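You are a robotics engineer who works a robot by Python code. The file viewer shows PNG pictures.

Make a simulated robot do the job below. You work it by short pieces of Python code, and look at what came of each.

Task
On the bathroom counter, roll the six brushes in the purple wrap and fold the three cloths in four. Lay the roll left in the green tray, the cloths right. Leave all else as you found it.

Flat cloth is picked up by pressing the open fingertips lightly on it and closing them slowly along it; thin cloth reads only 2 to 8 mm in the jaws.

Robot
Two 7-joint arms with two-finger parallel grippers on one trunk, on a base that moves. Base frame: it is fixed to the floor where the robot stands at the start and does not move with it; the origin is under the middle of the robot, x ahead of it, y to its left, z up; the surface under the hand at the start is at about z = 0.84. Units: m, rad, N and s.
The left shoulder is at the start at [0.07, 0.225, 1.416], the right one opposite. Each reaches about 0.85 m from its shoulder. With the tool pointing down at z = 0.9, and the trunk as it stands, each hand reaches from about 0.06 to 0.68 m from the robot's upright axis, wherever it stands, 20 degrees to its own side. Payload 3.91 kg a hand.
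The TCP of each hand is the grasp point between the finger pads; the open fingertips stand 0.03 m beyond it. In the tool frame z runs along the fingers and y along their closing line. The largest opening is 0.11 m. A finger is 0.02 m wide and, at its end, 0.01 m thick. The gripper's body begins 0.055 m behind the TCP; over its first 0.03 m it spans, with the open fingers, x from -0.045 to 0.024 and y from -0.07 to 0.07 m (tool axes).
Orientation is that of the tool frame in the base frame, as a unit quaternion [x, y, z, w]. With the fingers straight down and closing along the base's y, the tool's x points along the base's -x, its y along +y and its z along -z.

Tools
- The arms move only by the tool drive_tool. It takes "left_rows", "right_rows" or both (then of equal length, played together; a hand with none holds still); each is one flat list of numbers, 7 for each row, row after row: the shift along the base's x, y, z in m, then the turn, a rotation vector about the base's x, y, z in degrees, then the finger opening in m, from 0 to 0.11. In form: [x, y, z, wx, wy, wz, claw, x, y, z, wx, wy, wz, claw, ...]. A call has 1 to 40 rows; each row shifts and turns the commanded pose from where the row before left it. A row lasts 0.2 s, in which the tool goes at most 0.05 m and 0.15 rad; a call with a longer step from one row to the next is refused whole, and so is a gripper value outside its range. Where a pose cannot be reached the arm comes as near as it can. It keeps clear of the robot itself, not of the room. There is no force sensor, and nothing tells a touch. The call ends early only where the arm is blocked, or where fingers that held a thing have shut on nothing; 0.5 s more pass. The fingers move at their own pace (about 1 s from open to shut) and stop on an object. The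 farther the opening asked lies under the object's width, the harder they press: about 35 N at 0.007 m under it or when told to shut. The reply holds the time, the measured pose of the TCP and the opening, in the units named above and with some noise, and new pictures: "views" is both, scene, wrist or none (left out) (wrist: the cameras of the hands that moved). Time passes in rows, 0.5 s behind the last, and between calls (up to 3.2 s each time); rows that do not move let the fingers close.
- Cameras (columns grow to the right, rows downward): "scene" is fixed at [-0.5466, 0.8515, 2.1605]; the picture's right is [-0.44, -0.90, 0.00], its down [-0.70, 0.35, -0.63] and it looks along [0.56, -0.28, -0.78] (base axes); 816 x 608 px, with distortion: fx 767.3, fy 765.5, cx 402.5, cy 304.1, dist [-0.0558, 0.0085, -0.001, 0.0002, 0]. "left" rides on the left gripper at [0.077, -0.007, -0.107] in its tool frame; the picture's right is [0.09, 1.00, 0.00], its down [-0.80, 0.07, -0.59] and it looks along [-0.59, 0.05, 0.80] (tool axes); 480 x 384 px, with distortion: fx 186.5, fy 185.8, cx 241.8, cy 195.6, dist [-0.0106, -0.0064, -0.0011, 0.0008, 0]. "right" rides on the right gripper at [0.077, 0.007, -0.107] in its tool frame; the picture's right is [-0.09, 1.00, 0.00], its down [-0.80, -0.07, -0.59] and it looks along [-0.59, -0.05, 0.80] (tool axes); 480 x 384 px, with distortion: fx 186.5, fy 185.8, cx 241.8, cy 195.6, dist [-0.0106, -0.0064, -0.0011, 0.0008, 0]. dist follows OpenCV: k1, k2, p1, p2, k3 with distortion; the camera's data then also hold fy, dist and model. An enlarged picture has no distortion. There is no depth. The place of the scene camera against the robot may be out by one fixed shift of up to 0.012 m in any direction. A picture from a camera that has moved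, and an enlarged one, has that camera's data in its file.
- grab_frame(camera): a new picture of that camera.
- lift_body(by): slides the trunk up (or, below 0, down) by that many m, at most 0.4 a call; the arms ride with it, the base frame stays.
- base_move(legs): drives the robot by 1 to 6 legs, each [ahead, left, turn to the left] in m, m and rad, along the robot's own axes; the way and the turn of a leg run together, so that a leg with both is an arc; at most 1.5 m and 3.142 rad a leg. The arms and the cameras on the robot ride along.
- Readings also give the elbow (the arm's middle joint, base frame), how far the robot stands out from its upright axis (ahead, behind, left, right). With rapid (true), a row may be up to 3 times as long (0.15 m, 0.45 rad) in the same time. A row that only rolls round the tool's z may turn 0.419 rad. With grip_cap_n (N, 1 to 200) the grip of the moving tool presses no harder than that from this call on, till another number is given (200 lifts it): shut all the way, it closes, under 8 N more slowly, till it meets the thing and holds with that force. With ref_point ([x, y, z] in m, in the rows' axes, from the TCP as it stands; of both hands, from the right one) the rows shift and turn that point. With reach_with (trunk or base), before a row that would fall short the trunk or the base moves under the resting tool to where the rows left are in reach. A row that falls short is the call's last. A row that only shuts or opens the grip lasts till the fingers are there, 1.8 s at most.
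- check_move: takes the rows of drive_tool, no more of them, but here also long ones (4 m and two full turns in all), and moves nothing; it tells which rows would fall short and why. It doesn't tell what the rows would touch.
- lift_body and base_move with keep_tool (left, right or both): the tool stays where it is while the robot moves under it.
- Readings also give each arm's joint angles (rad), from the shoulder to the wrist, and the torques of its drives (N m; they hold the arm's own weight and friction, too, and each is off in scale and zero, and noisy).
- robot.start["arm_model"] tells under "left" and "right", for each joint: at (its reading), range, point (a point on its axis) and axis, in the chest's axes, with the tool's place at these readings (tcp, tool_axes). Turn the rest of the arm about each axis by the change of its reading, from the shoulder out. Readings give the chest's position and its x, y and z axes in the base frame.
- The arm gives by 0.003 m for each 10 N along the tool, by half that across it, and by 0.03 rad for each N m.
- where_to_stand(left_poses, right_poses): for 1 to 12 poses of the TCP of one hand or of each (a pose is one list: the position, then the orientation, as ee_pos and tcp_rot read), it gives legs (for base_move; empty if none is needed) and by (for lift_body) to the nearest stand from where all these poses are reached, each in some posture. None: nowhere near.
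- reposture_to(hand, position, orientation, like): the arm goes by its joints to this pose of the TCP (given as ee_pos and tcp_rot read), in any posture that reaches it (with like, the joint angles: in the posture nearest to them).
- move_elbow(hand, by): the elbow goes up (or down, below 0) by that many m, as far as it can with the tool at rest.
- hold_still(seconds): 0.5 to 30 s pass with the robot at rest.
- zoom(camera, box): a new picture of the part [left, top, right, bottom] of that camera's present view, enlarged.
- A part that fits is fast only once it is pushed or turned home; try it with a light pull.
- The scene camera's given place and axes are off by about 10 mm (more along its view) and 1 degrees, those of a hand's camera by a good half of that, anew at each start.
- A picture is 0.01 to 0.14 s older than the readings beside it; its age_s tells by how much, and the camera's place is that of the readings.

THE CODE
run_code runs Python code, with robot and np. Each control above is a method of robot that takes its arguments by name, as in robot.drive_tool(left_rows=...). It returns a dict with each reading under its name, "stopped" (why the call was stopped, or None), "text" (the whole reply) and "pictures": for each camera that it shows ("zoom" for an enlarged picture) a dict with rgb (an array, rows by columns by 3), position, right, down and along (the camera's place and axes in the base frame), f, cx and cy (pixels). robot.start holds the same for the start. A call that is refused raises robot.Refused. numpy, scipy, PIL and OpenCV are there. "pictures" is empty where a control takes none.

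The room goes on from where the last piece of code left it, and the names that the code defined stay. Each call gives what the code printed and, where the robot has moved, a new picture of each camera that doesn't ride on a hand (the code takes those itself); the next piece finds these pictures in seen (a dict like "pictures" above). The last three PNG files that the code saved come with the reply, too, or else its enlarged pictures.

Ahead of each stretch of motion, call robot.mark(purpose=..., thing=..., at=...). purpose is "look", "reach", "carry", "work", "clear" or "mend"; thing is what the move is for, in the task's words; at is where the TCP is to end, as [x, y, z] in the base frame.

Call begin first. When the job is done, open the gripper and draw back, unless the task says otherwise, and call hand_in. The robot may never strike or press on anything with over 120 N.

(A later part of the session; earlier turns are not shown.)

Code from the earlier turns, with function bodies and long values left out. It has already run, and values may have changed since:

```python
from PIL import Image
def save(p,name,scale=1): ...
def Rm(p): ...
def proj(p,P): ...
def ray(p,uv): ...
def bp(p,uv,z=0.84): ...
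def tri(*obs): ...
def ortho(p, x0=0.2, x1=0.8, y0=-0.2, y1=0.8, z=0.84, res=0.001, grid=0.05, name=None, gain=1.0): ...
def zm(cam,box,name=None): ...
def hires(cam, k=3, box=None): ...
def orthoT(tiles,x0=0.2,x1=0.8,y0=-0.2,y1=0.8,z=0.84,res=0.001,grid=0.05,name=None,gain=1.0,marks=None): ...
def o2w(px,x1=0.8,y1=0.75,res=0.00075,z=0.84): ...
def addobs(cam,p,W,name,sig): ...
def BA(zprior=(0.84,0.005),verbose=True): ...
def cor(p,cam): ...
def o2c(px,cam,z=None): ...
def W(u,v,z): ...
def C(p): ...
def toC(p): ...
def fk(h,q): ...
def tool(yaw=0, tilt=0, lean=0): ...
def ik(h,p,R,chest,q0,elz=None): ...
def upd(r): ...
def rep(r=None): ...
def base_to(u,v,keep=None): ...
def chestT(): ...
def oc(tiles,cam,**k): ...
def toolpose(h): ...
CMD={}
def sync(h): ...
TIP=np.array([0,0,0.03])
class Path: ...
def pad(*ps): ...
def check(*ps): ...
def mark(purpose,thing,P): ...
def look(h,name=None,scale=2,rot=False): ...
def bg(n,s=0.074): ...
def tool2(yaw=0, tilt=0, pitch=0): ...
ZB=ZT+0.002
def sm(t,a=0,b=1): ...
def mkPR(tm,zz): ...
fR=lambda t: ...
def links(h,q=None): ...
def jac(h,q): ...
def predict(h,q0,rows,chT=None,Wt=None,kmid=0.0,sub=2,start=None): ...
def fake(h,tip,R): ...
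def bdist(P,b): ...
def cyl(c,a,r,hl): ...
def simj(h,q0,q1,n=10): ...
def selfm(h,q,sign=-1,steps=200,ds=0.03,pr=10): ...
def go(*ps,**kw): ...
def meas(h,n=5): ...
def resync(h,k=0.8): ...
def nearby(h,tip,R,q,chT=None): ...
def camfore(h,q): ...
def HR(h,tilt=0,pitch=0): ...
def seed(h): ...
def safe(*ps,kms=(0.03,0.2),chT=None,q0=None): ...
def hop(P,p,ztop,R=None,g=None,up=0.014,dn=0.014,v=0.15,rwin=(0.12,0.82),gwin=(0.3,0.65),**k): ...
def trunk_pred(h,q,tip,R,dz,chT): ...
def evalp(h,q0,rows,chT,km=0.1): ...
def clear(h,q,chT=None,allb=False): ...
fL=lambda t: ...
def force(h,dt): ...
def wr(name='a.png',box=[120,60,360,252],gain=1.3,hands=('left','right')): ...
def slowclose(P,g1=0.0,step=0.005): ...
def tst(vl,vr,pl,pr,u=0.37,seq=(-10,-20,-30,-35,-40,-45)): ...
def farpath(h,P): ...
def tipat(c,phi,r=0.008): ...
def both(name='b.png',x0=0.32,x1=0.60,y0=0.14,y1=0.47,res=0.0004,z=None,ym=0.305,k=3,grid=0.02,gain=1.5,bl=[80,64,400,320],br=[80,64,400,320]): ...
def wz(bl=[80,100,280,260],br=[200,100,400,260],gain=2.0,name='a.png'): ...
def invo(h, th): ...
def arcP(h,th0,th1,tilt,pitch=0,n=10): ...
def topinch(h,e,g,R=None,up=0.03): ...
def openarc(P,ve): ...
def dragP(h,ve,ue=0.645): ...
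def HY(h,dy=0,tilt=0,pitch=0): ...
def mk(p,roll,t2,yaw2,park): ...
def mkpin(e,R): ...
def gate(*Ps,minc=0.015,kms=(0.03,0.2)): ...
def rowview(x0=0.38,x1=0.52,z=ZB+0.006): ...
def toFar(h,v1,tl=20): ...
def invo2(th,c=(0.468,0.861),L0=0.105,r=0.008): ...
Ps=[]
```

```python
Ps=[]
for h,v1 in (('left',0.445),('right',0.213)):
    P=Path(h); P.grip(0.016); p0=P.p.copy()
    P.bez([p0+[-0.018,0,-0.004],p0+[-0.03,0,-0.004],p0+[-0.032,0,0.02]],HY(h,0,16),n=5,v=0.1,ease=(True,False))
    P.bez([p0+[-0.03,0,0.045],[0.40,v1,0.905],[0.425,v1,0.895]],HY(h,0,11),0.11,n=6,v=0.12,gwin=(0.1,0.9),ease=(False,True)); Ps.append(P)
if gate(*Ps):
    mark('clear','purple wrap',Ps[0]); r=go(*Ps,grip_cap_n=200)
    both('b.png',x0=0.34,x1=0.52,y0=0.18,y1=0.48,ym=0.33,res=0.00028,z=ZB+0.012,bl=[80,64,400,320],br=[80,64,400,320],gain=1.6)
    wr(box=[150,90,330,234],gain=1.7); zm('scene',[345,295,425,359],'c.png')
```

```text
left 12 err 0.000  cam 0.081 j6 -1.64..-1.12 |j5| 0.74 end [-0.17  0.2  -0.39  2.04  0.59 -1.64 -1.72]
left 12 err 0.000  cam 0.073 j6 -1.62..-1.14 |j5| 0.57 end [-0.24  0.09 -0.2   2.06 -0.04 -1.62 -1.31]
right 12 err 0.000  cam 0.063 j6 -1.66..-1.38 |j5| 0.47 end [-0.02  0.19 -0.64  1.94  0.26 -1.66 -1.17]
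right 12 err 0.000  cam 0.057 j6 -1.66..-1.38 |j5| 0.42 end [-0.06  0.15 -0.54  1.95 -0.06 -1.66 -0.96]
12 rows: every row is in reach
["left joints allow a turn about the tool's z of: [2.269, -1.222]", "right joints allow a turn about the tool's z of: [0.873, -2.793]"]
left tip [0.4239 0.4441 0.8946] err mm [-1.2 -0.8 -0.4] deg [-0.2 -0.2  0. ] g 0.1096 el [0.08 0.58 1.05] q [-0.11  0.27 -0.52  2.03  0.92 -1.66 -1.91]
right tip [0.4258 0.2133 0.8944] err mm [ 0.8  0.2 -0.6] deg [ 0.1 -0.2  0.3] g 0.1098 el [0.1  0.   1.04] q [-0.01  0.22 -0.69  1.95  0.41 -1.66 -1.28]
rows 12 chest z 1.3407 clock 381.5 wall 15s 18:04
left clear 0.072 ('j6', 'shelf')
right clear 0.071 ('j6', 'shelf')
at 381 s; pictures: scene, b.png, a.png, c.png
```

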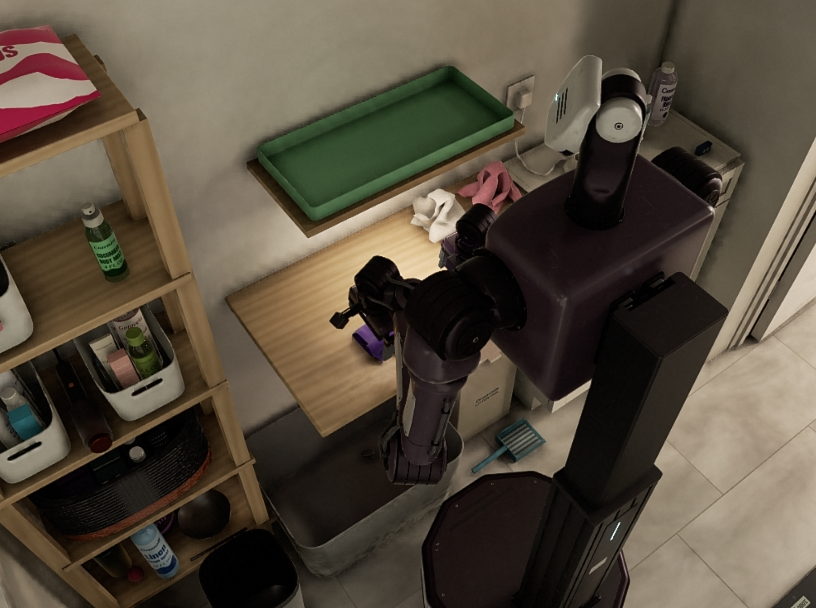

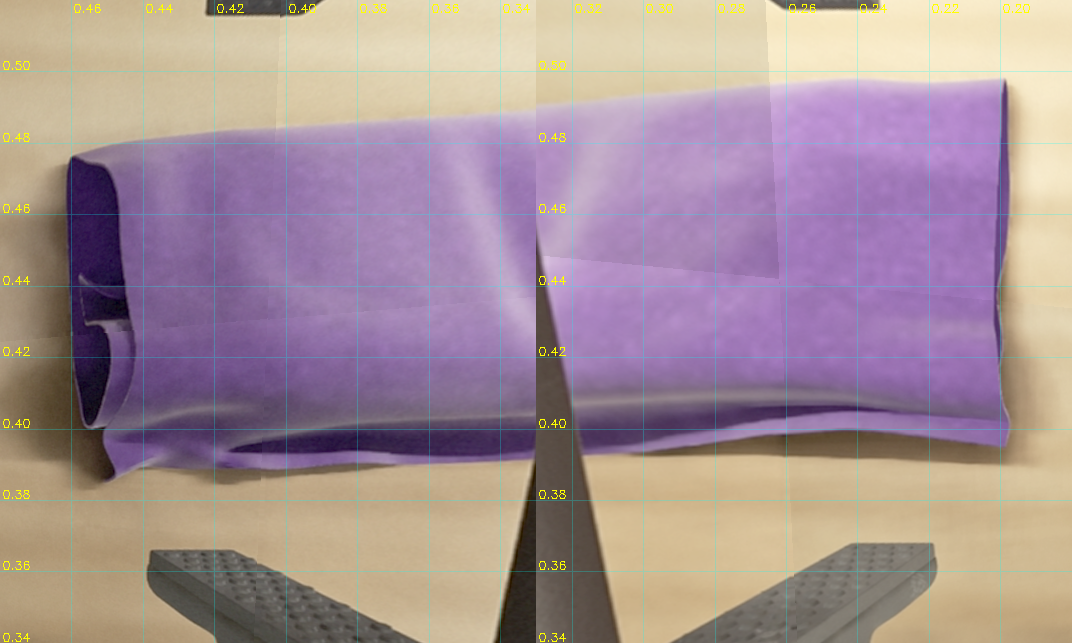

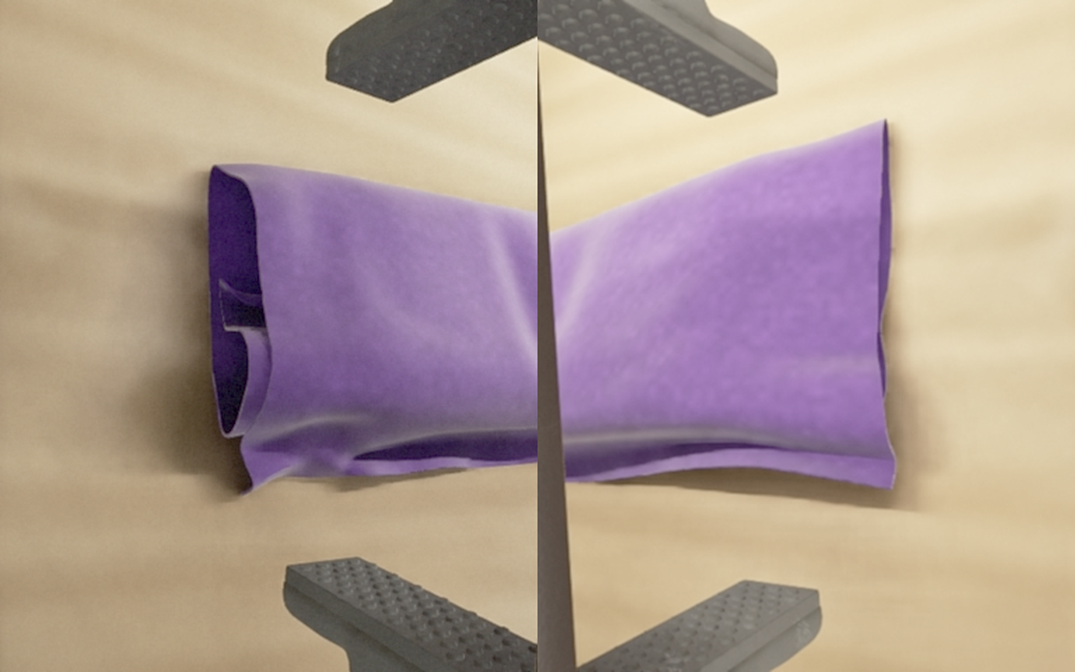

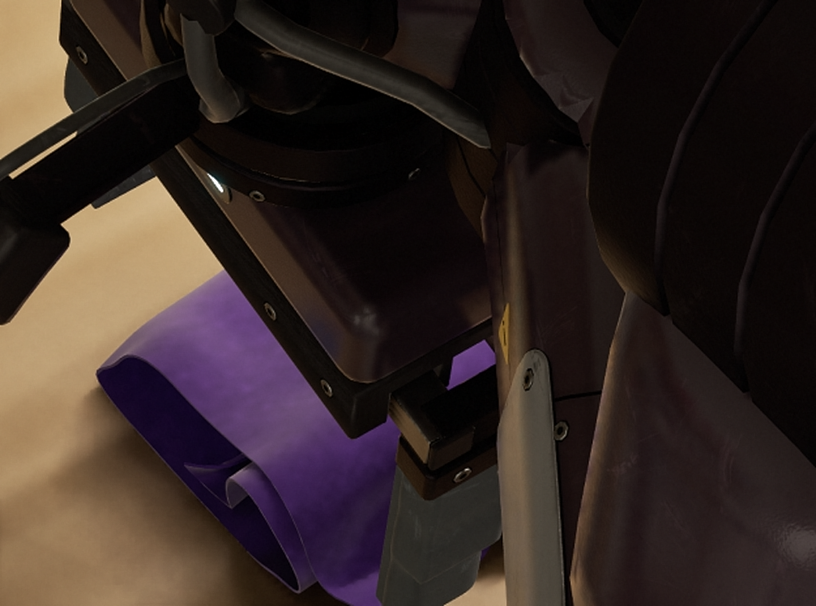

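```python
Ps=[]
for h,e in (('left',[0.3905,0.432,0.8418]),('right',[0.397,0.228,0.8425])):
    P=Path(h); e=np.array(e); P.bez([[0.40,e[1],0.885],e+[-0.003,0,0.025],e],HY(h,0,2),0.020,n=8,v=0.1,gwin=(0,0.55)); Ps.append(P)
if gate(*Ps):
    mark('mend','purple wrap',Ps[0]); r=go(*Ps,grip_cap_n=200)
    wr('b.png',box=[160,90,320,218],gain=1.7)
    r=go(*[Path(h).grip(0.0) for h in ('left','right')],grip_cap_n=20)
    wr(box=[160,90,320,218],gain=1.7)
```

```text
left 8 err 0.000  cam 0.081 j6 -1.68..-1.66 |j5| 0.90 end [-0.16  0.17 -0.46  1.89  0.78 -1.66 -1.85]
left 8 err 0.000  cam 0.079 j6 -1.66..-1.64 |j5| 0.81 end [-0.24  0.11 -0.31  1.93  0.28 -1.64 -1.51]
right 8 err 0.000  cam 0.069 j6 -1.68..-1.66 |j5| 0.40 end [-0.05  0.1  -0.63  1.78  0.33 -1.66 -1.26]
right 8 err 0.000  cam 0.064 j6 -1.68..-1.66 |j5| 0.35 end [-0.08  0.08 -0.55  1.79  0.05 -1.66 -1.07]
8 rows: every row is in reach
["left joints allow a turn about the tool's z of: [2.443, -1.222]", "right joints allow a turn about the tool's z of: [0.873, -2.793]"]
left tip [0.3898 0.4316 0.8424] err mm [-0.7 -0.4  0.6] deg [-0.1 -0.  -0. ] g 0.0202 el [0.07 0.56 1.04] q [-0.14  0.19 -0.51  1.89  0.88 -1.67 -1.91]
right tip [0.3978 0.2293 0.8431] err mm [0.8 1.2 0.6] deg [0.2 0.  0.2] g 0.0202 el [0.09 0.04 1.04] q [-0.05  0.1  -0.64  1.79  0.38 -1.66 -1.31]
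rows 8 chest z 1.3407 clock 383.5 wall 11s 18:10
left clear 0.086 ('body', 'counter')
right clear 0.087 ('body', 'counter')
["left joints allow a turn about the tool's z of: [2.443, -1.222]", "right joints allow a turn about the tool's z of: [0.873, -2.793]"]
left tip [0.3896 0.4316 0.8423] err mm [-1.1 -0.4  0.5] deg [-0.  -0.3 -0. ] g 0.0018 el [0.06 0.56 1.04] q [-0.15  0.2  -0.51  1.89  0.89 -1.67 -1.91]
right tip [0.3977 0.2283 0.8428] err mm [0.7 0.1 0.3] deg [ 0.3 -0.1 -0.1] g 0.0015 el [0.09 0.04 1.04] q [-0.05  0.1  -0.64  1.79  0.38 -1.66 -1.31]
rows 1 chest z 1.3407 clock 384.9 wall 12s 18:10
left clear 0.086 ('body', 'counter')
right clear 0.087 ('body', 'counter')
at 385 s; pictures: scene, b.png, a.png
```

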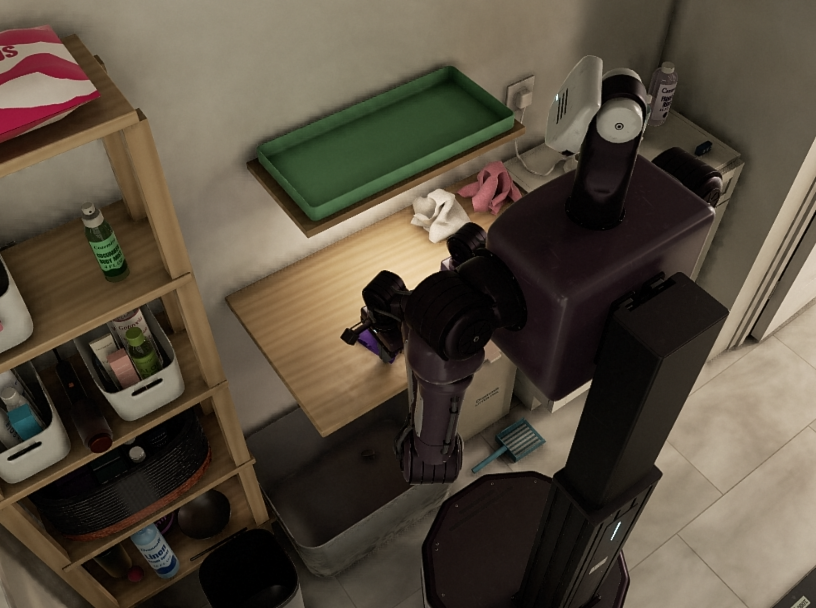

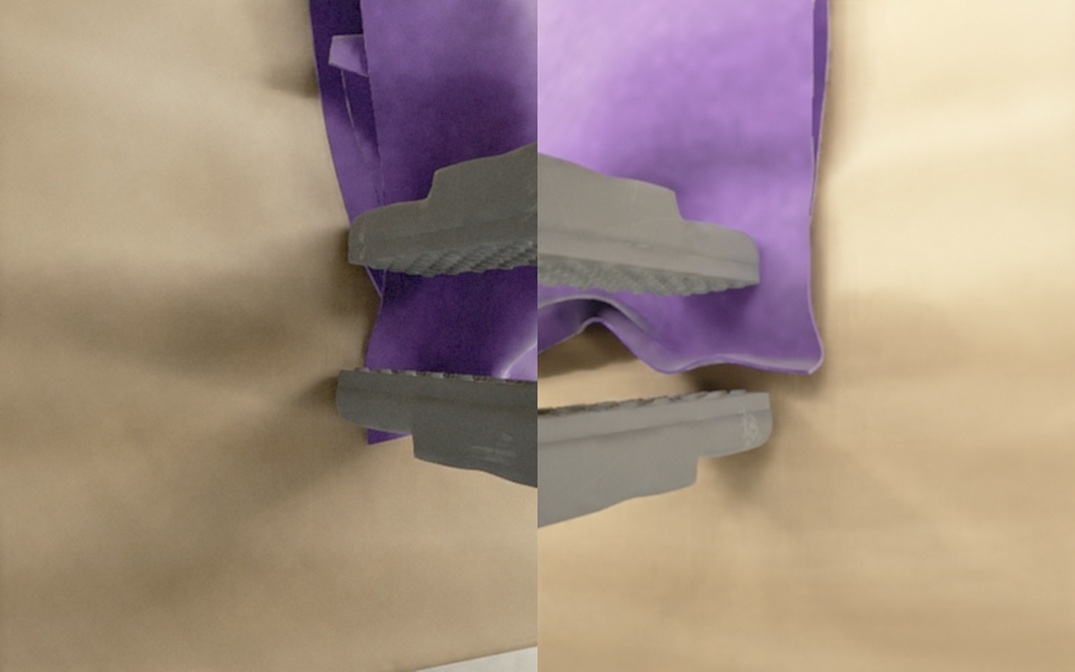

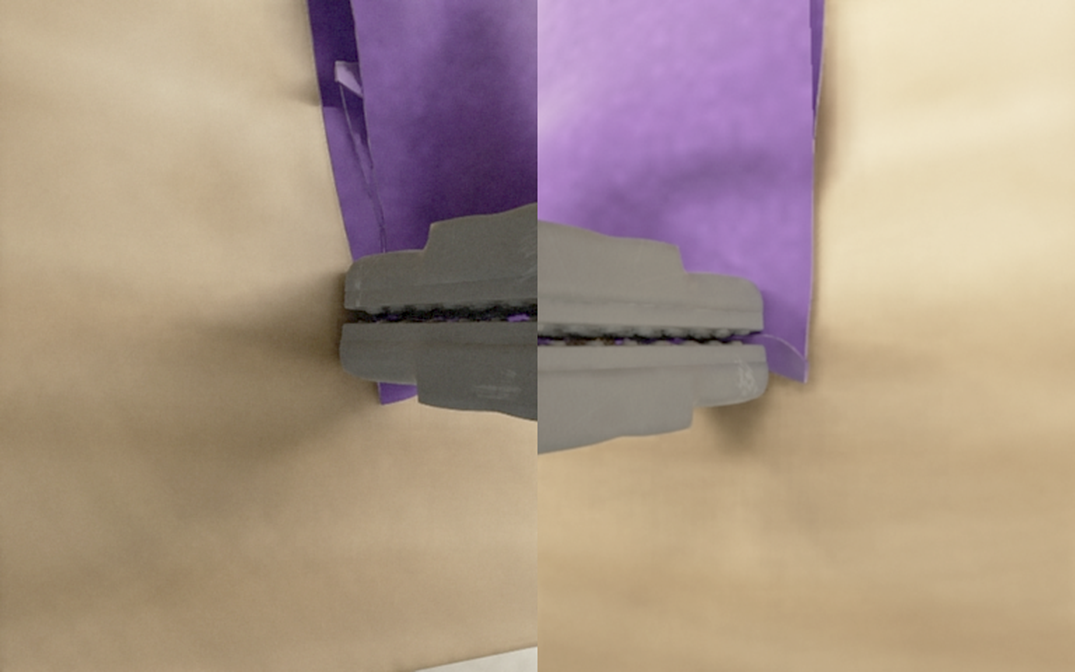

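```python
rep()
```

```text
   _add (s, p, R, g)
   arch (s, p, z0, z1=None, R=None, g=None, **k)
   bez (s, cps, R=None, g=None, **k)
   by (s, d, R=None, g=None, **k)
   curve (s, fp, R=None, g=None, v=0.2, n=None, ease=True, rwin=(0, 1), gwin=(0, 1), fR=None, w=0.14)
   flat (s)
   grip (s, g, n=1)
   hold (s, n=1, g=None)
   hop (P, p, ztop, R=None, g=None, up=0.014, dn=0.014, v=0.15, rwin=(0.12, 0.82), gwin=(0.3, 0.65), **k)
   line (s, p, R=None, g=None, **k)
left p [0.3884 0.4316 0.8723] z [ 0.04  -0.    -0.999] y [ 1.   -0.    0.04] g 0.0018 el [0.065 0.555 1.045] q [-0.15  0.2  -0.51  1.89  0.89 -1.67 -1.91]
right p [0.3966 0.2281 0.8728] z [ 0.036  0.004 -0.999] y [-1.    0.   -0.04] g 0.0015 el [0.087 0.037 1.041] q [-0.05  0.1  -0.64  1.79  0.38 -1.66 -1.31]
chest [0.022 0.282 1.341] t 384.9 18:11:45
at 385 s; pictures: none, as the robot has not moved
```

```python
wr('a.png',box=[90,40,390,280],gain=1.4)
both('b.png',x0=0.32,x1=0.60,y0=0.14,y1=0.50,ym=0.32,res=0.0004)
look('scene','c.png',scale=1.5) if False else save(robot.grab_frame(camera='scene')['pictures']['scene'],'c.png',1)
print(TIP,CMD)
```

```text
[0.   0.   0.03] {'left': [array([0.38945302, 0.432     , 0.87178172]), Rotation.from_matrix(array([[ 0.        ,  0.99939083,  0.0348995 ],
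                            [ 1.        ,  0.        , -0.        ],
                            [-0.        ,  0.0348995 , -0.99939083]])), 0.0], 'right': [array([0.39595302, 0.228     , 0.87248172]), Rotation.from_matrix(array([[ 0.        , -0.99939083,  0.0348995 ],
                            [-1.        ,  0.        ,  0.        ],
                            [-0.        , -0.0348995 , -0.99939083]])), 0.0]}
at 385 s; pictures: a.png, b.png, c.png
```

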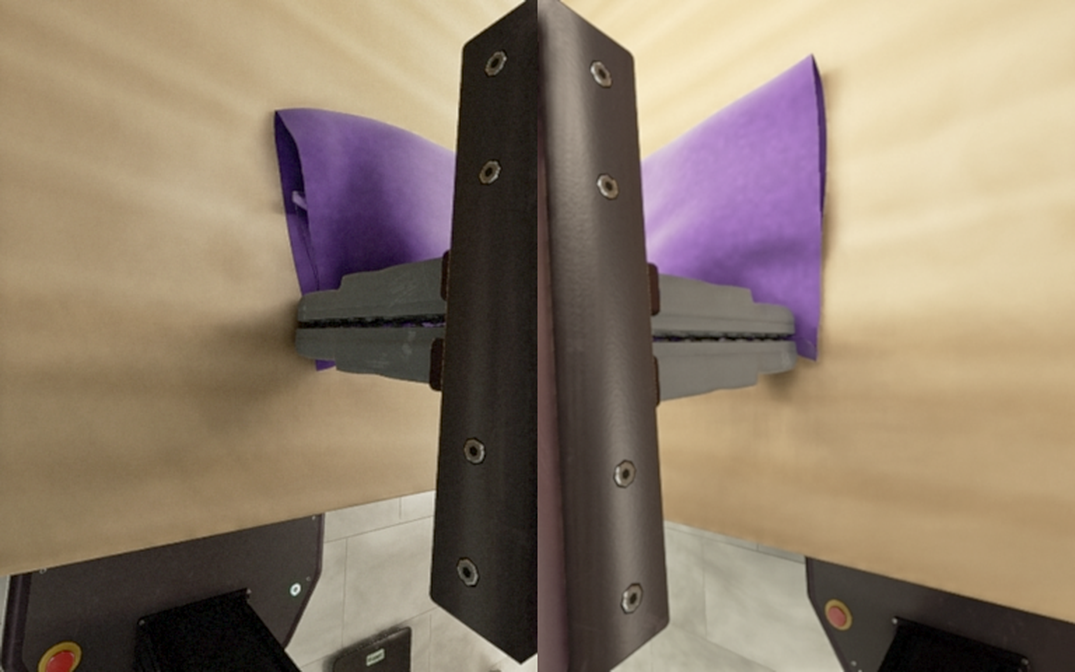

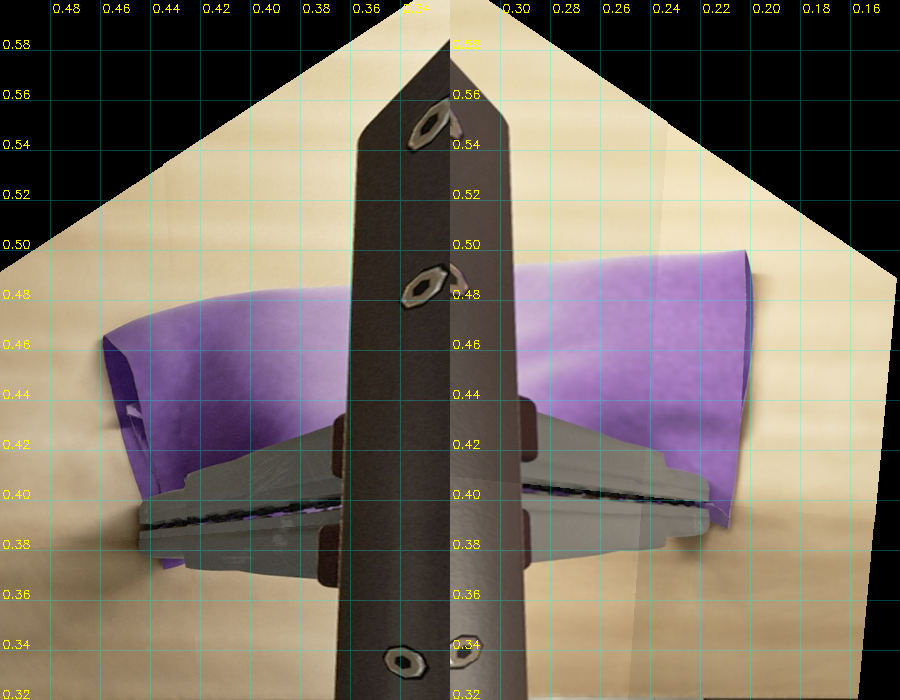

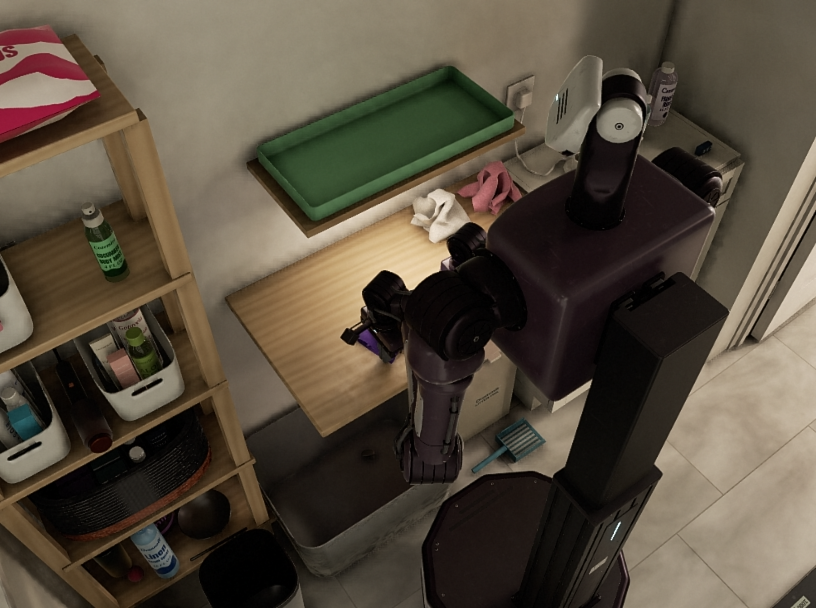

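```python
PV={'left':(0.478,0.846,0.088),'right':(0.490,0.846,0.093)}
def arcp(h,v0,v1,a0,a1,r0,r1):
    cu,cz,_=PV[h]
    def f(t):
        a=np.radians(a0+(a1-a0)*t); r=r0+(r1-r0)*t
        return np.array([cu-r*np.cos(a),v0+(v1-v0)*t,cz+r*np.sin(a)])
    return f
Ps=[]
for h in ('left','right'):
    P=Path(h); cu,cz,r=PV[h]; p0=P.p.copy()
    a0=np.degrees(np.arctan2(p0[2]-cz,cu-p0[0])); r0=np.hypot(p0[2]-cz,cu-p0[0])
    P.curve(arcp(h,p0[1],p0[1],a0,75,r0,r-0.002),HY(h,0,42),v=0.10,n=14,rwin=(0.12,0.95))
    Ps.append(P); print(h,len(P.rows),np.round(P.p,3))
if gate(*Ps):
    mark('mend','purple wrap: open the tail of the loose roll',Ps[0]); go(*Ps,grip_cap_n=20)
    wr('a.png',box=[90,40,390,280],gain=1.5)
    both('b.png',x0=0.32,x1=0.60,y0=0.14,y1=0.50,ym=0.32,res=0.0004,bl=[0,0,480,384],br=[0,0,480,384])
```

```text
left 14 [0.456 0.432 0.929]
right 14 [0.466 0.228 0.934]
left 14 err 0.000  cam 0.081 j6 -1.70..-0.95 |j5| 0.86 end [-0.42  0.26 -0.46  2.18  0.58 -0.96 -1.64]
left 14 err 0.000  cam 0.080 j6 -1.68..-1.09 |j5| 0.77 end [-0.03  0.83 -0.89  2.19  0.46 -1.1  -0.85]
right 14 err 0.000  cam 0.067 j6 -1.69..-1.36 |j5| 0.56 end [ 0.6   0.64 -1.52  2.04  0.54 -1.36 -0.57]
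right 14 err 0.000  cam 0.063 j6 -1.69..-1.37 |j5| 0.32 end [ 0.67  0.68 -1.51  2.05  0.13 -1.37 -0.18]
14 rows: every row is in reach
["left joints allow a turn about the tool's z of: [4.538, -0.524]", "right joints allow a turn about the tool's z of: [3.84, -5.236]"]
left tip [0.4551 0.431  0.9287] err mm [-0.8 -1.1 -0.5] deg [ 0.  -0.3 -0. ] g 0.002 el [-0.03  0.54  1.06] q [-0.47  0.12 -0.42  2.19  0.6  -0.92 -1.8 ]
right tip [0.4669 0.2291 0.934 ] err mm [0.5 1.  0.1] deg [ 0.1 -0.   0.2] g 0.0018 el [ 0.23 -0.11  1.13] q [ 0.58  0.63 -1.53  2.04  0.67 -1.35 -0.7 ]
rows 14 chest z 1.34 clock 388.8 wall 30s 18:13
left clear 0.106 ('body', 'counter')
right clear 0.098 ('body', 'shelf')
at 389 s; pictures: scene, a.png, b.png
```

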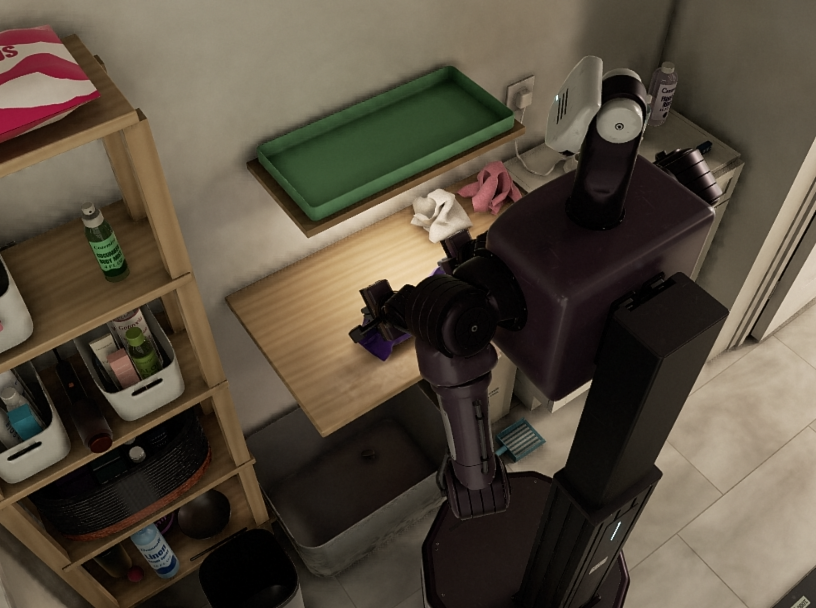

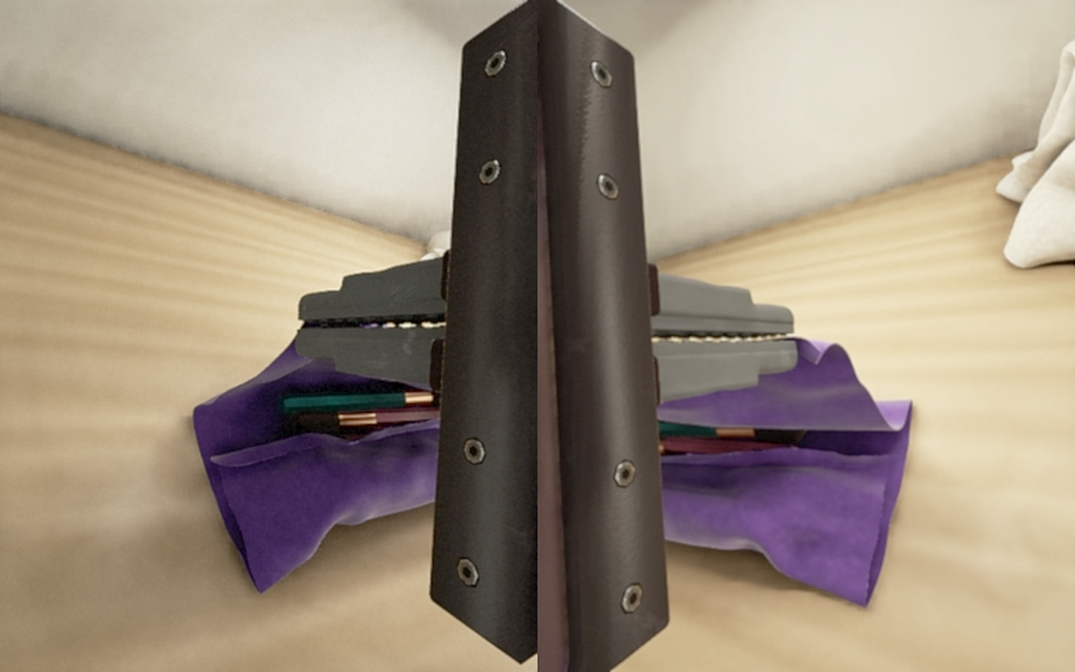

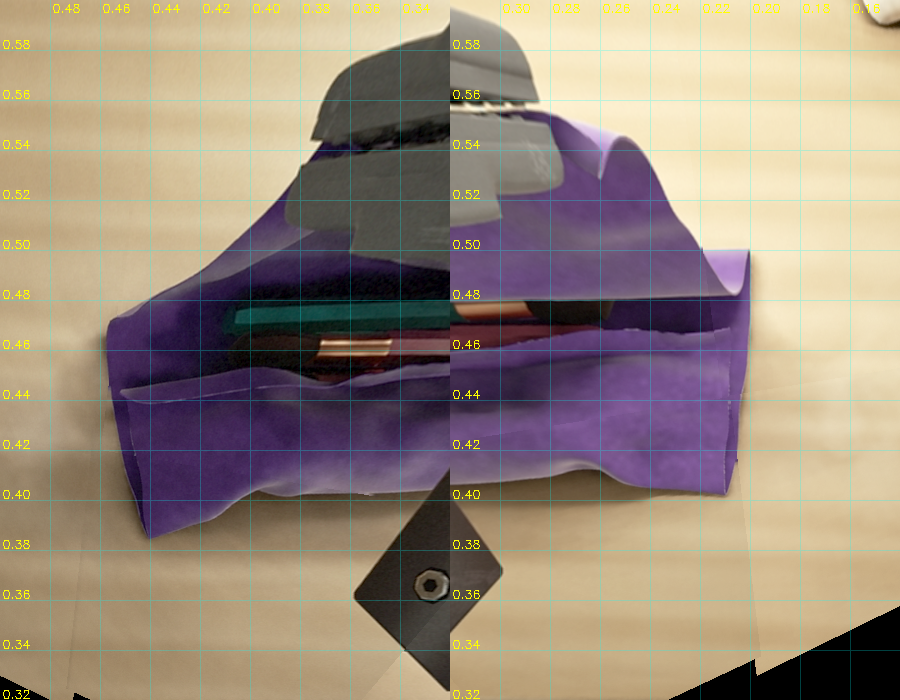

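```python
pl=zm('left',[120,110,320,270]); pr=zm('right',[160,110,360,270])
im=np.hstack([np.rot90(pl['rgb'],1),np.rot90(pr['rgb'],-1)]); im=(255*(im/255.)**(1/1.9)).astype(np.uint8)
Image.fromarray(im).resize((int(im.shape[1]*1.8),int(im.shape[0]*1.8)),Image.LANCZOS).save('a.png'); print(im.shape)
ps=zm('scene',[330,290,450,380],'c.png')
print(C(pl['position']),C(pr['position']))
```

```text
(480, 768, 3)
[0.3575088 0.5075677 1.0251   ] [0.37069793 0.15204487 1.0313    ]
at 389 s; pictures: a.png, c.png
```

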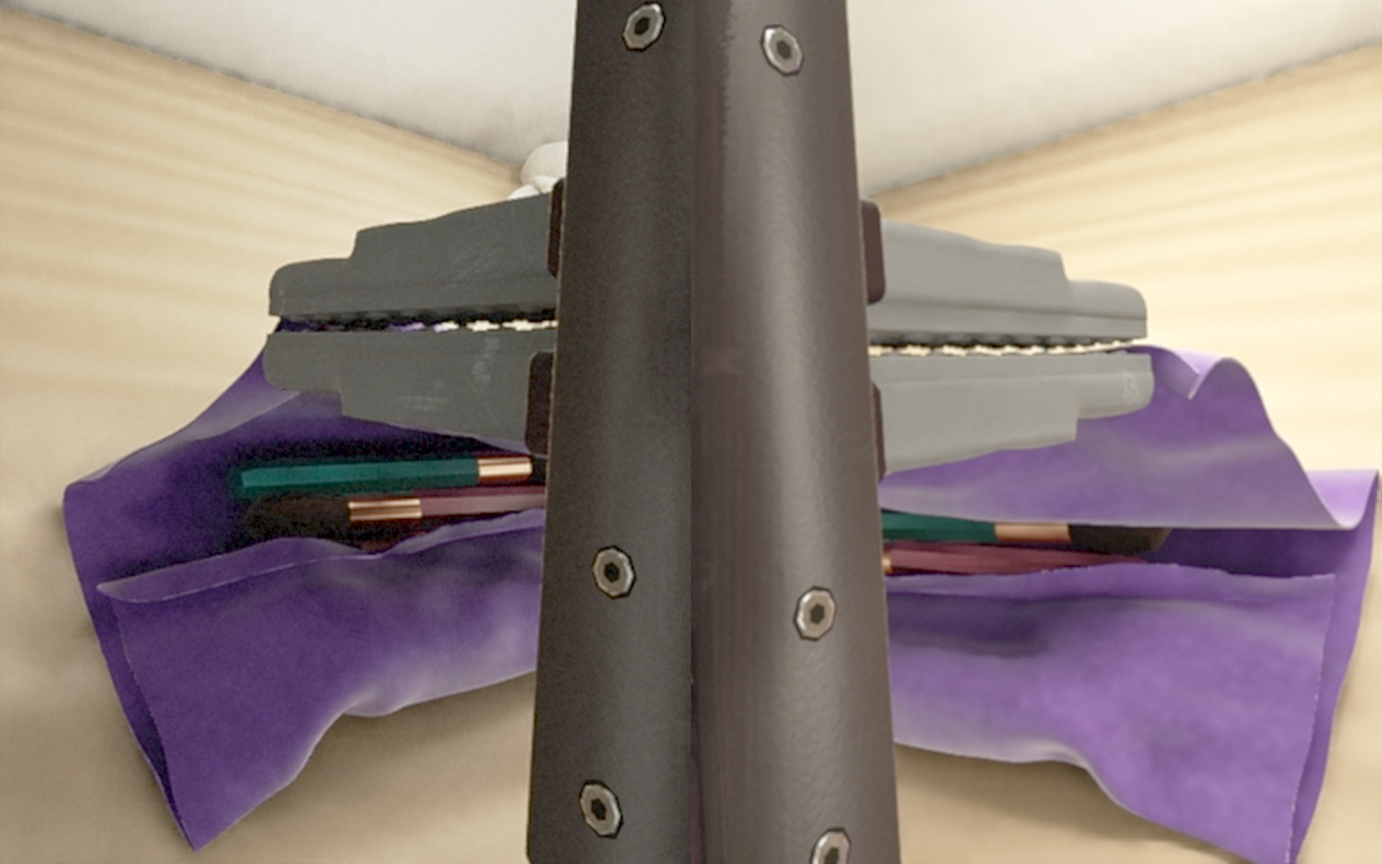

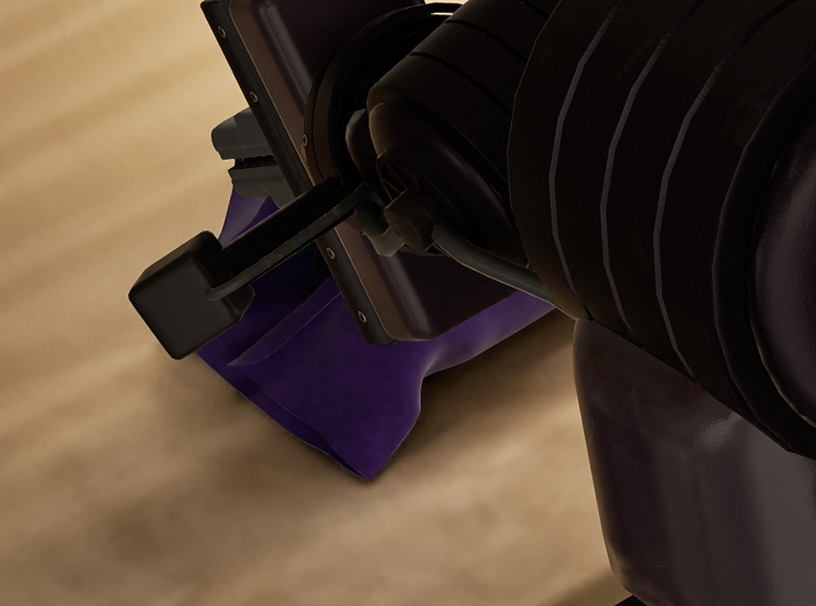

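```python
Ps=[]
for h in ('left','right'):
    P=Path(h); p0=P.p.copy(); ue={'left':0.592,'right':0.602}[h]
    def fR(t,h=h): 
        s=np.clip((t-0.55)/0.45,0,1); return HY(h,0,42+(23-42)*s*s*(3-2*s))
    cps=[p0,np.array([p0[0]+0.05,p0[1],p0[2]+0.012]),np.array([ue-0.035,p0[1],0.90]),np.array([ue-0.012,p0[1],0.858]),np.array([ue,p0[1],0.853])]
    def f(t,cps=cps):
        Q=cps
        while len(Q)>1: Q=[a+(b-a)*t for a,b in zip(Q[:-1],Q[1:])]
        return Q[0]
    P.curve(f,HY(h,0,23),v=0.12,n=13,fR=fR)
    Ps.append(P); print(h,len(P.rows),[tuple(np.round(r[0][[0,2]],3)) for r in P.rows])
gate(*Ps)
```

```text
left 13 [(np.float64(0.462), np.float64(0.93)), (np.float64(0.473), np.float64(0.931)), (np.float64(0.488), np.float64(0.929)), (np.float64(0.503), np.float64(0.925)), (np.float64(0.518), np.float64(0.918)), (np.float64(0.531), np.float64(0.91)), (np.float64(0.544), np.float64(0.9)), (np.float64(0.556), np.float64(0.889)), (np.float64(0.567), np.float64(0.878)), (np.float64(0.576), np.float64(0.868)), (np.float64(0.583), np.float64(0.861)), (np.float64(0.588), np.float64(0.856)), (np.float64(0.592), np.float64(0.853))]
right 13 [(np.float64(0.473), np.float64(0.935)), (np.float64(0.483), np.float64(0.936)), (np.float64(0.499), np.float64(0.934)), (np.float64(0.514), np.float64(0.928)), (np.float64(0.528), np.float64(0.921)), (np.float64(0.542), np.float64(0.912)), (np.float64(0.554), np.float64(0.902)), (np.float64(0.566), np.float64(0.891)), (np.float64(0.577), np.float64(0.879)), (np.float64(0.586), np.float64(0.869)), (np.float64(0.593), np.float64(0.861)), (np.float64(0.598), np.float64(0.856)), (np.float64(0.602), np.float64(0.853))]
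left 13 err 0.000 shel 0.051(j6,r12) cam 0.081 j6 -1.25..-0.93 |j5| 0.56 end [ 0.15  0.01 -0.22  1.51  0.16 -1.25 -1.49]
left 13 err 0.000 shel 0.036(j5,r13) cam 0.076 j6 -1.22..-0.97 |j5| 0.57 end [ 0.24  0.23 -0.33  1.48 -0.49 -1.22 -0.73]
right 13 err 0.000 shel 0.036(j5,r13) cam 0.070 j6 -1.35..-1.13 |j5| 0.63 end [ 0.38  0.09 -0.59  1.33 -0.21 -1.25 -0.78]
right 13 err 0.000 shel 0.022(j5,r13) cam 0.069 j6 -1.35..-1.13 |j5| 0.58 end [ 0.46  0.16 -0.66  1.31 -0.47 -1.22 -0.47]
13 rows: every row is in reach
at 389 s; pictures: scene
```

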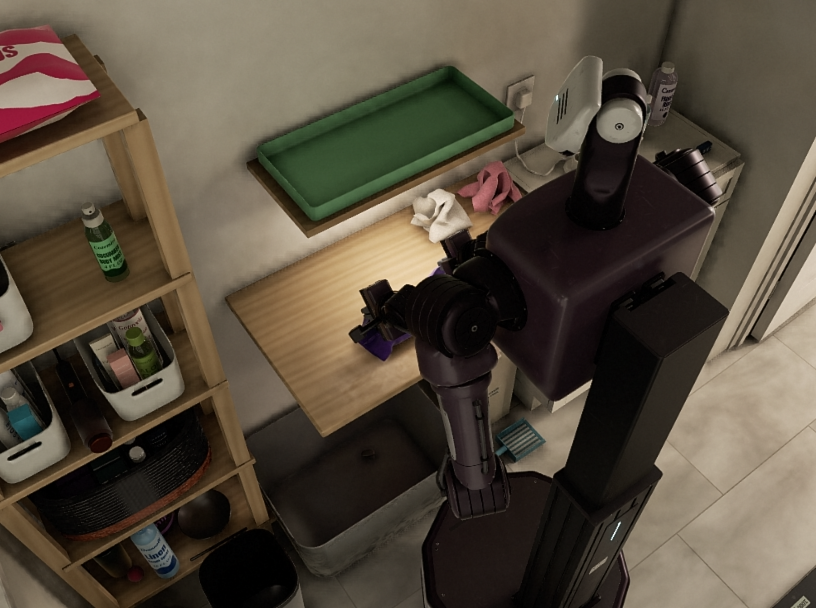

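```python
def bezf(cps):
    cps=[np.array(c,float) for c in cps]
    def f(t):
        Q=cps
        while len(Q)>1: Q=[a+(b-a)*t for a,b in zip(Q[:-1],Q[1:])]
        return Q[0]
    return f
def ss(t,a,b):
    s=np.clip((t-a)/(b-a),0,1); return s*s*(3-2*s)
Ps=[]
for h in ('left','right'):
    P=Path(h); p0=P.p.copy(); ue={'left':0.592,'right':0.602}[h]
    P.curve(bezf([p0,[p0[0]+0.05,p0[1],p0[2]+0.012],[ue-0.035,p0[1],0.90],[ue-0.012,p0[1],0.858],[ue,p0[1],0.853]]),HY(h,0,26),v=0.12,n=13,fR=lambda t,h=h:HY(h,0,42-16*ss(t,0.55,1)))
    Ps.append(P)
if gate(*Ps):
    mark('mend','purple wrap: lay the tail flat',Ps[0]); go(*Ps,grip_cap_n=20)
    both('b.png',x0=0.36,x1=0.66,y0=0.14,y1=0.50,ym=0.32,res=0.0004,bl=[0,0,480,384],br=[0,0,480,384])
```

```text
left 13 err 0.000 shel 0.056(j6,r13) coun 0.059(body,r10) cam 0.081 j6 -1.20..-0.94 |j5| 0.56 end [ 0.11  0.02 -0.23  1.53  0.16 -1.2  -1.48]
left 13 err 0.000 shel 0.043(j6,r12) coun 0.059(body,r10) cam 0.078 j6 -1.16..-0.97 |j5| 0.57 end [ 0.23  0.29 -0.4   1.52 -0.43 -1.16 -0.71]
right 13 err 0.000 shel 0.043(j6,r11) coun 0.059(body,r10) cam 0.070 j6 -1.35..-1.12 |j5| 0.63 end [ 0.37  0.14 -0.65  1.36 -0.17 -1.21 -0.75]
right 13 err 0.000 shel 0.028(j5,r13) coun 0.059(body,r10) cam 0.069 j6 -1.35..-1.13 |j5| 0.58 end [ 0.46  0.21 -0.73  1.35 -0.41 -1.18 -0.45]
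13 rows: every row is in reach
["left joints allow a turn about the tool's z of: [4.189, -0.349]", "right joints allow a turn about the tool's z of: [1.396, -4.363]"]
left tip [0.5912 0.4315 0.8525] err mm [-0.9 -0.6 -0.6] deg [ 0.1 -0.1 -0. ] g 0.002 el [0.14 0.49 1.04] q [ 0.09 -0.05 -0.22  1.55  0.34 -1.18 -1.69]
right tip [0.6031 0.2284 0.8532] err mm [1.1 0.2 0.2] deg [0.3 0.  0.1] g 0.0018 el [0.2  0.03 1.06] q [ 0.34  0.12 -0.62  1.4  -0.1  -1.22 -0.85]
rows 13 chest z 1.34 clock 392.5 wall 27s 18:17
left clear 0.054 ('j6', 'shelf')
right clear 0.044 ('j6', 'shelf')
at 393 s; pictures: scene, b.png
```

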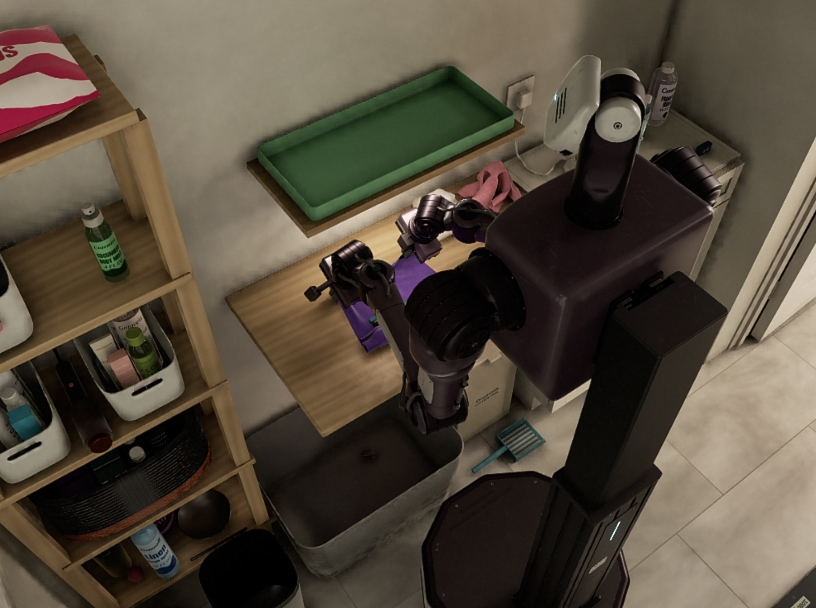

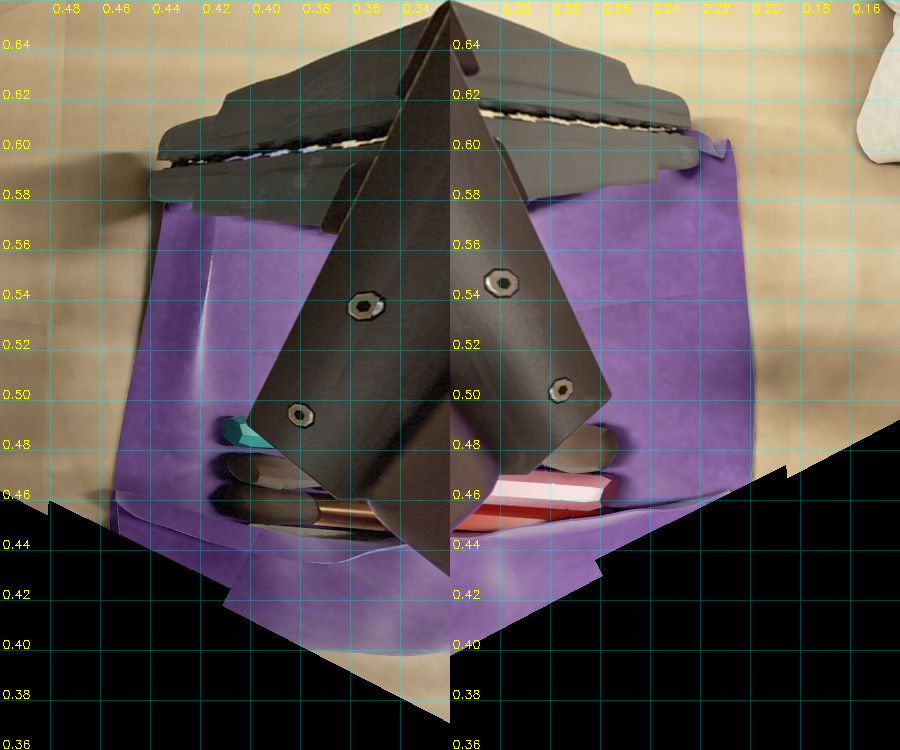

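```python
fl=look('left'); fr=look('right')
for p,h in ((fl,'left'),(fr,'right')):
    print(h,[np.round(proj(p,W(u,v,0.848))) for u,v in ((0.42,0.25),(0.42,0.41),(0.49,0.25),(0.49,0.41))],C(p['position']))
pl=zm('left',[0,150,160,278]); pr=zm('right',[320,150,480,278])
im=np.hstack([np.rot90(pl['rgb'],1),np.rot90(pr['rgb'],-1)]); im=(255*(im/255.)**(1/1.5)).astype(np.uint8)
Image.fromarray(im).resize((int(im.shape[1]*1.8),int(im.shape[0]*1.8)),Image.LANCZOS).save('a.png')
zm('scene',[330,240,470,360],'c.png')
```

```text
left [array([ 85., 339.]), array([-23., 244.]), array([153., 313.]), array([109., 217.])] [0.52435825 0.50785522 0.9721    ]
right [array([530., 248.]), array([410., 341.]), array([395., 220.]), array([341., 314.])] [0.53722002 0.15076304 0.9729    ]
at 393 s; pictures: a.png, c.png
```

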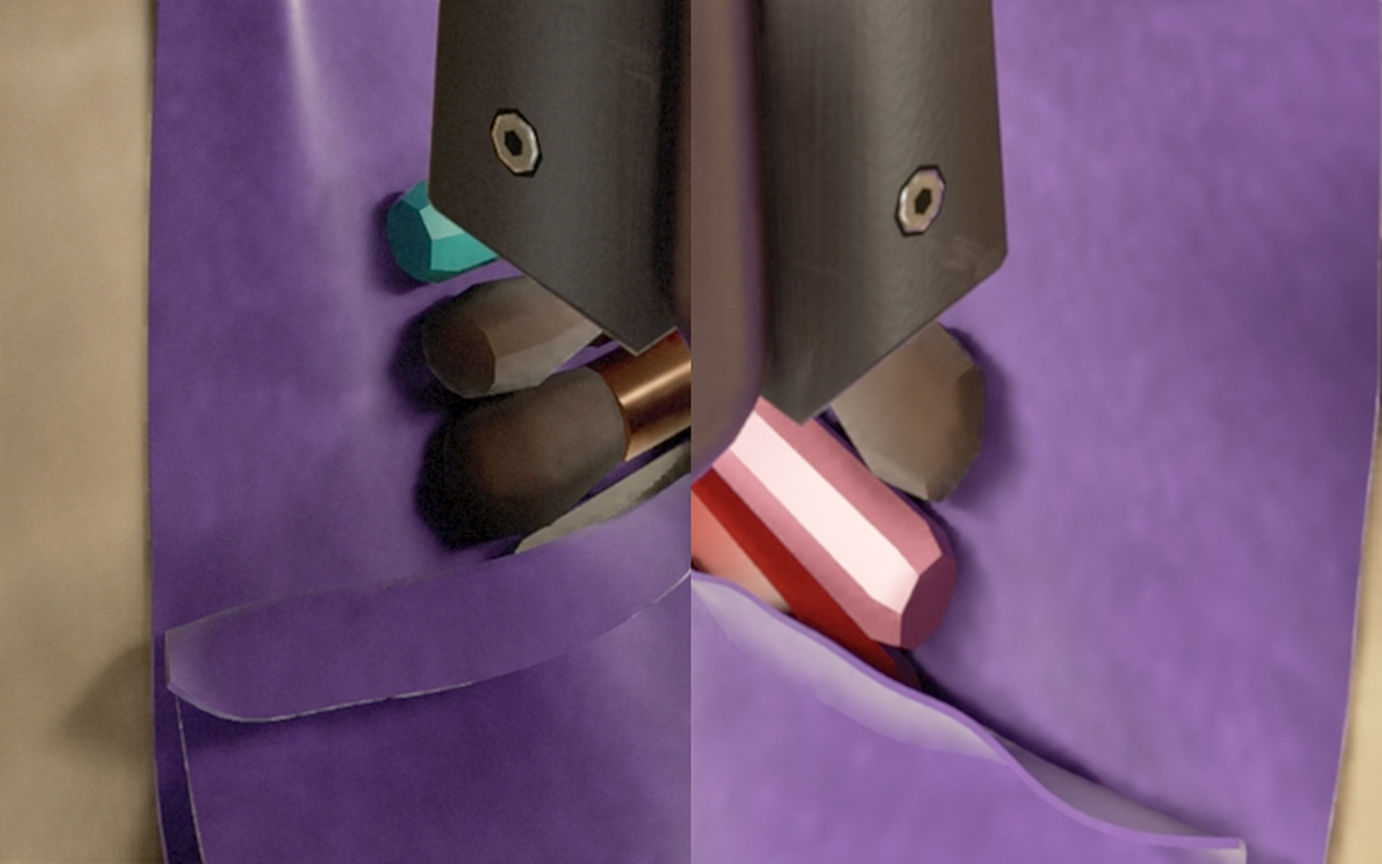

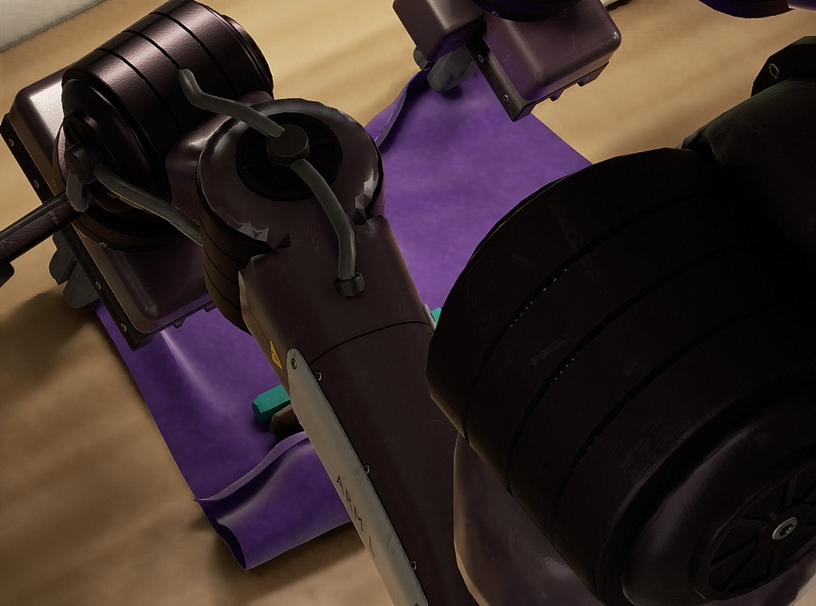

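```python
PL=Path('left'); PR=Path('right')
for P in (PL,PR): P.by([0.001,0,0.002],g=0.024,n=1); P.hold(1)
a=PL.p.copy(); PL.curve(bezf([a,a+[-0.004,0,0.02],[0.55,0.41,0.885],[0.50,0.37,0.895],[0.465,0.362,0.892]]),HY('left',0,22),0.04,v=0.14,n=10,fR=lambda t:HY('left',0,26+6*np.sin(np.pi*t)-4*t))
a=PR.p.copy(); PR.curve(bezf([a,a+[-0.004,0,0.02],[0.55,0.225,0.885],[0.50,0.22,0.895],[0.455,0.218,0.895]]),HY('right',0,14),0.07,v=0.14,n=10,fR=lambda t:HY('right',0,26+8*np.sin(np.pi*t)-12*t))
if gate(PL,PR):
    mark('reach','teal brush (to set it on the flap)',PL); go(PL,PR,grip_cap_n=200)
    wr('a.png',box=[100,80,360,288],gain=1.5)
    TL1=hires('left',4,[120,96,360,288]); TR1=hires('right',4,[120,96,360,288])
    both('b.png',x0=0.38,x1=0.64,y0=0.17,y1=0.48,ym=0.31,res=0.0003,bl=[0,64,480,320],br=[0,64,480,320],grid=0.02)
```

```text
left 12 err 0.000 shel 0.048(j6,r4) cam 0.080 j6 -1.44..-1.18 |j5| 0.57 end [-0.01  0.26 -0.7   1.93  0.56 -1.44 -1.38]
left 12 err 0.000 shel 0.039(j6,r6) cam 0.066 j6 -1.45..-1.20 |j5| 0.24 end [-0.02  0.31 -0.58  1.95 -0.14 -1.45 -0.79]
right 12 err 0.000 shel 0.026(j6,r5) cam 0.059 j6 -1.61..-1.22 |j5| 0.19 end [ 0.    0.13 -0.52  1.88 -0.19 -1.61 -0.85]
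right 12 err 0.000 shel 0.024(j6,r5) cam 0.055 j6 -1.61..-1.22 |j5| 0.42 end [ 0.    0.11 -0.46  1.87 -0.41 -1.61 -0.7 ]
12 rows: every row is in reach
["left joints allow a turn about the tool's z of: [4.712, -1.571]", "right joints allow a turn about the tool's z of: [5.061, -2.967]"]
left tip [0.4644 0.3615 0.892 ] err mm [-0.8 -0.5 -0.1] deg [ 0.1 -0.5  0.2] g 0.0405 el [0.11 0.57 1.05] q [ 0.01  0.25 -0.77  1.92  0.8  -1.43 -1.56]
right tip [0.456  0.2182 0.8949] err mm [ 0.9 -0.  -0.1] deg [ 0.4 -0.2  0.3] g 0.0695 el [0.1  0.03 1.04] q [-0.01  0.14 -0.52  1.9  -0.16 -1.6  -0.89]
rows 12 chest z 1.3404 clock 395.3 wall 12s 18:19
left clear 0.091 ('j6', 'shelf')
right clear 0.046 ('j6', 'shelf')
at 395 s; pictures: scene, a.png, b.png
```

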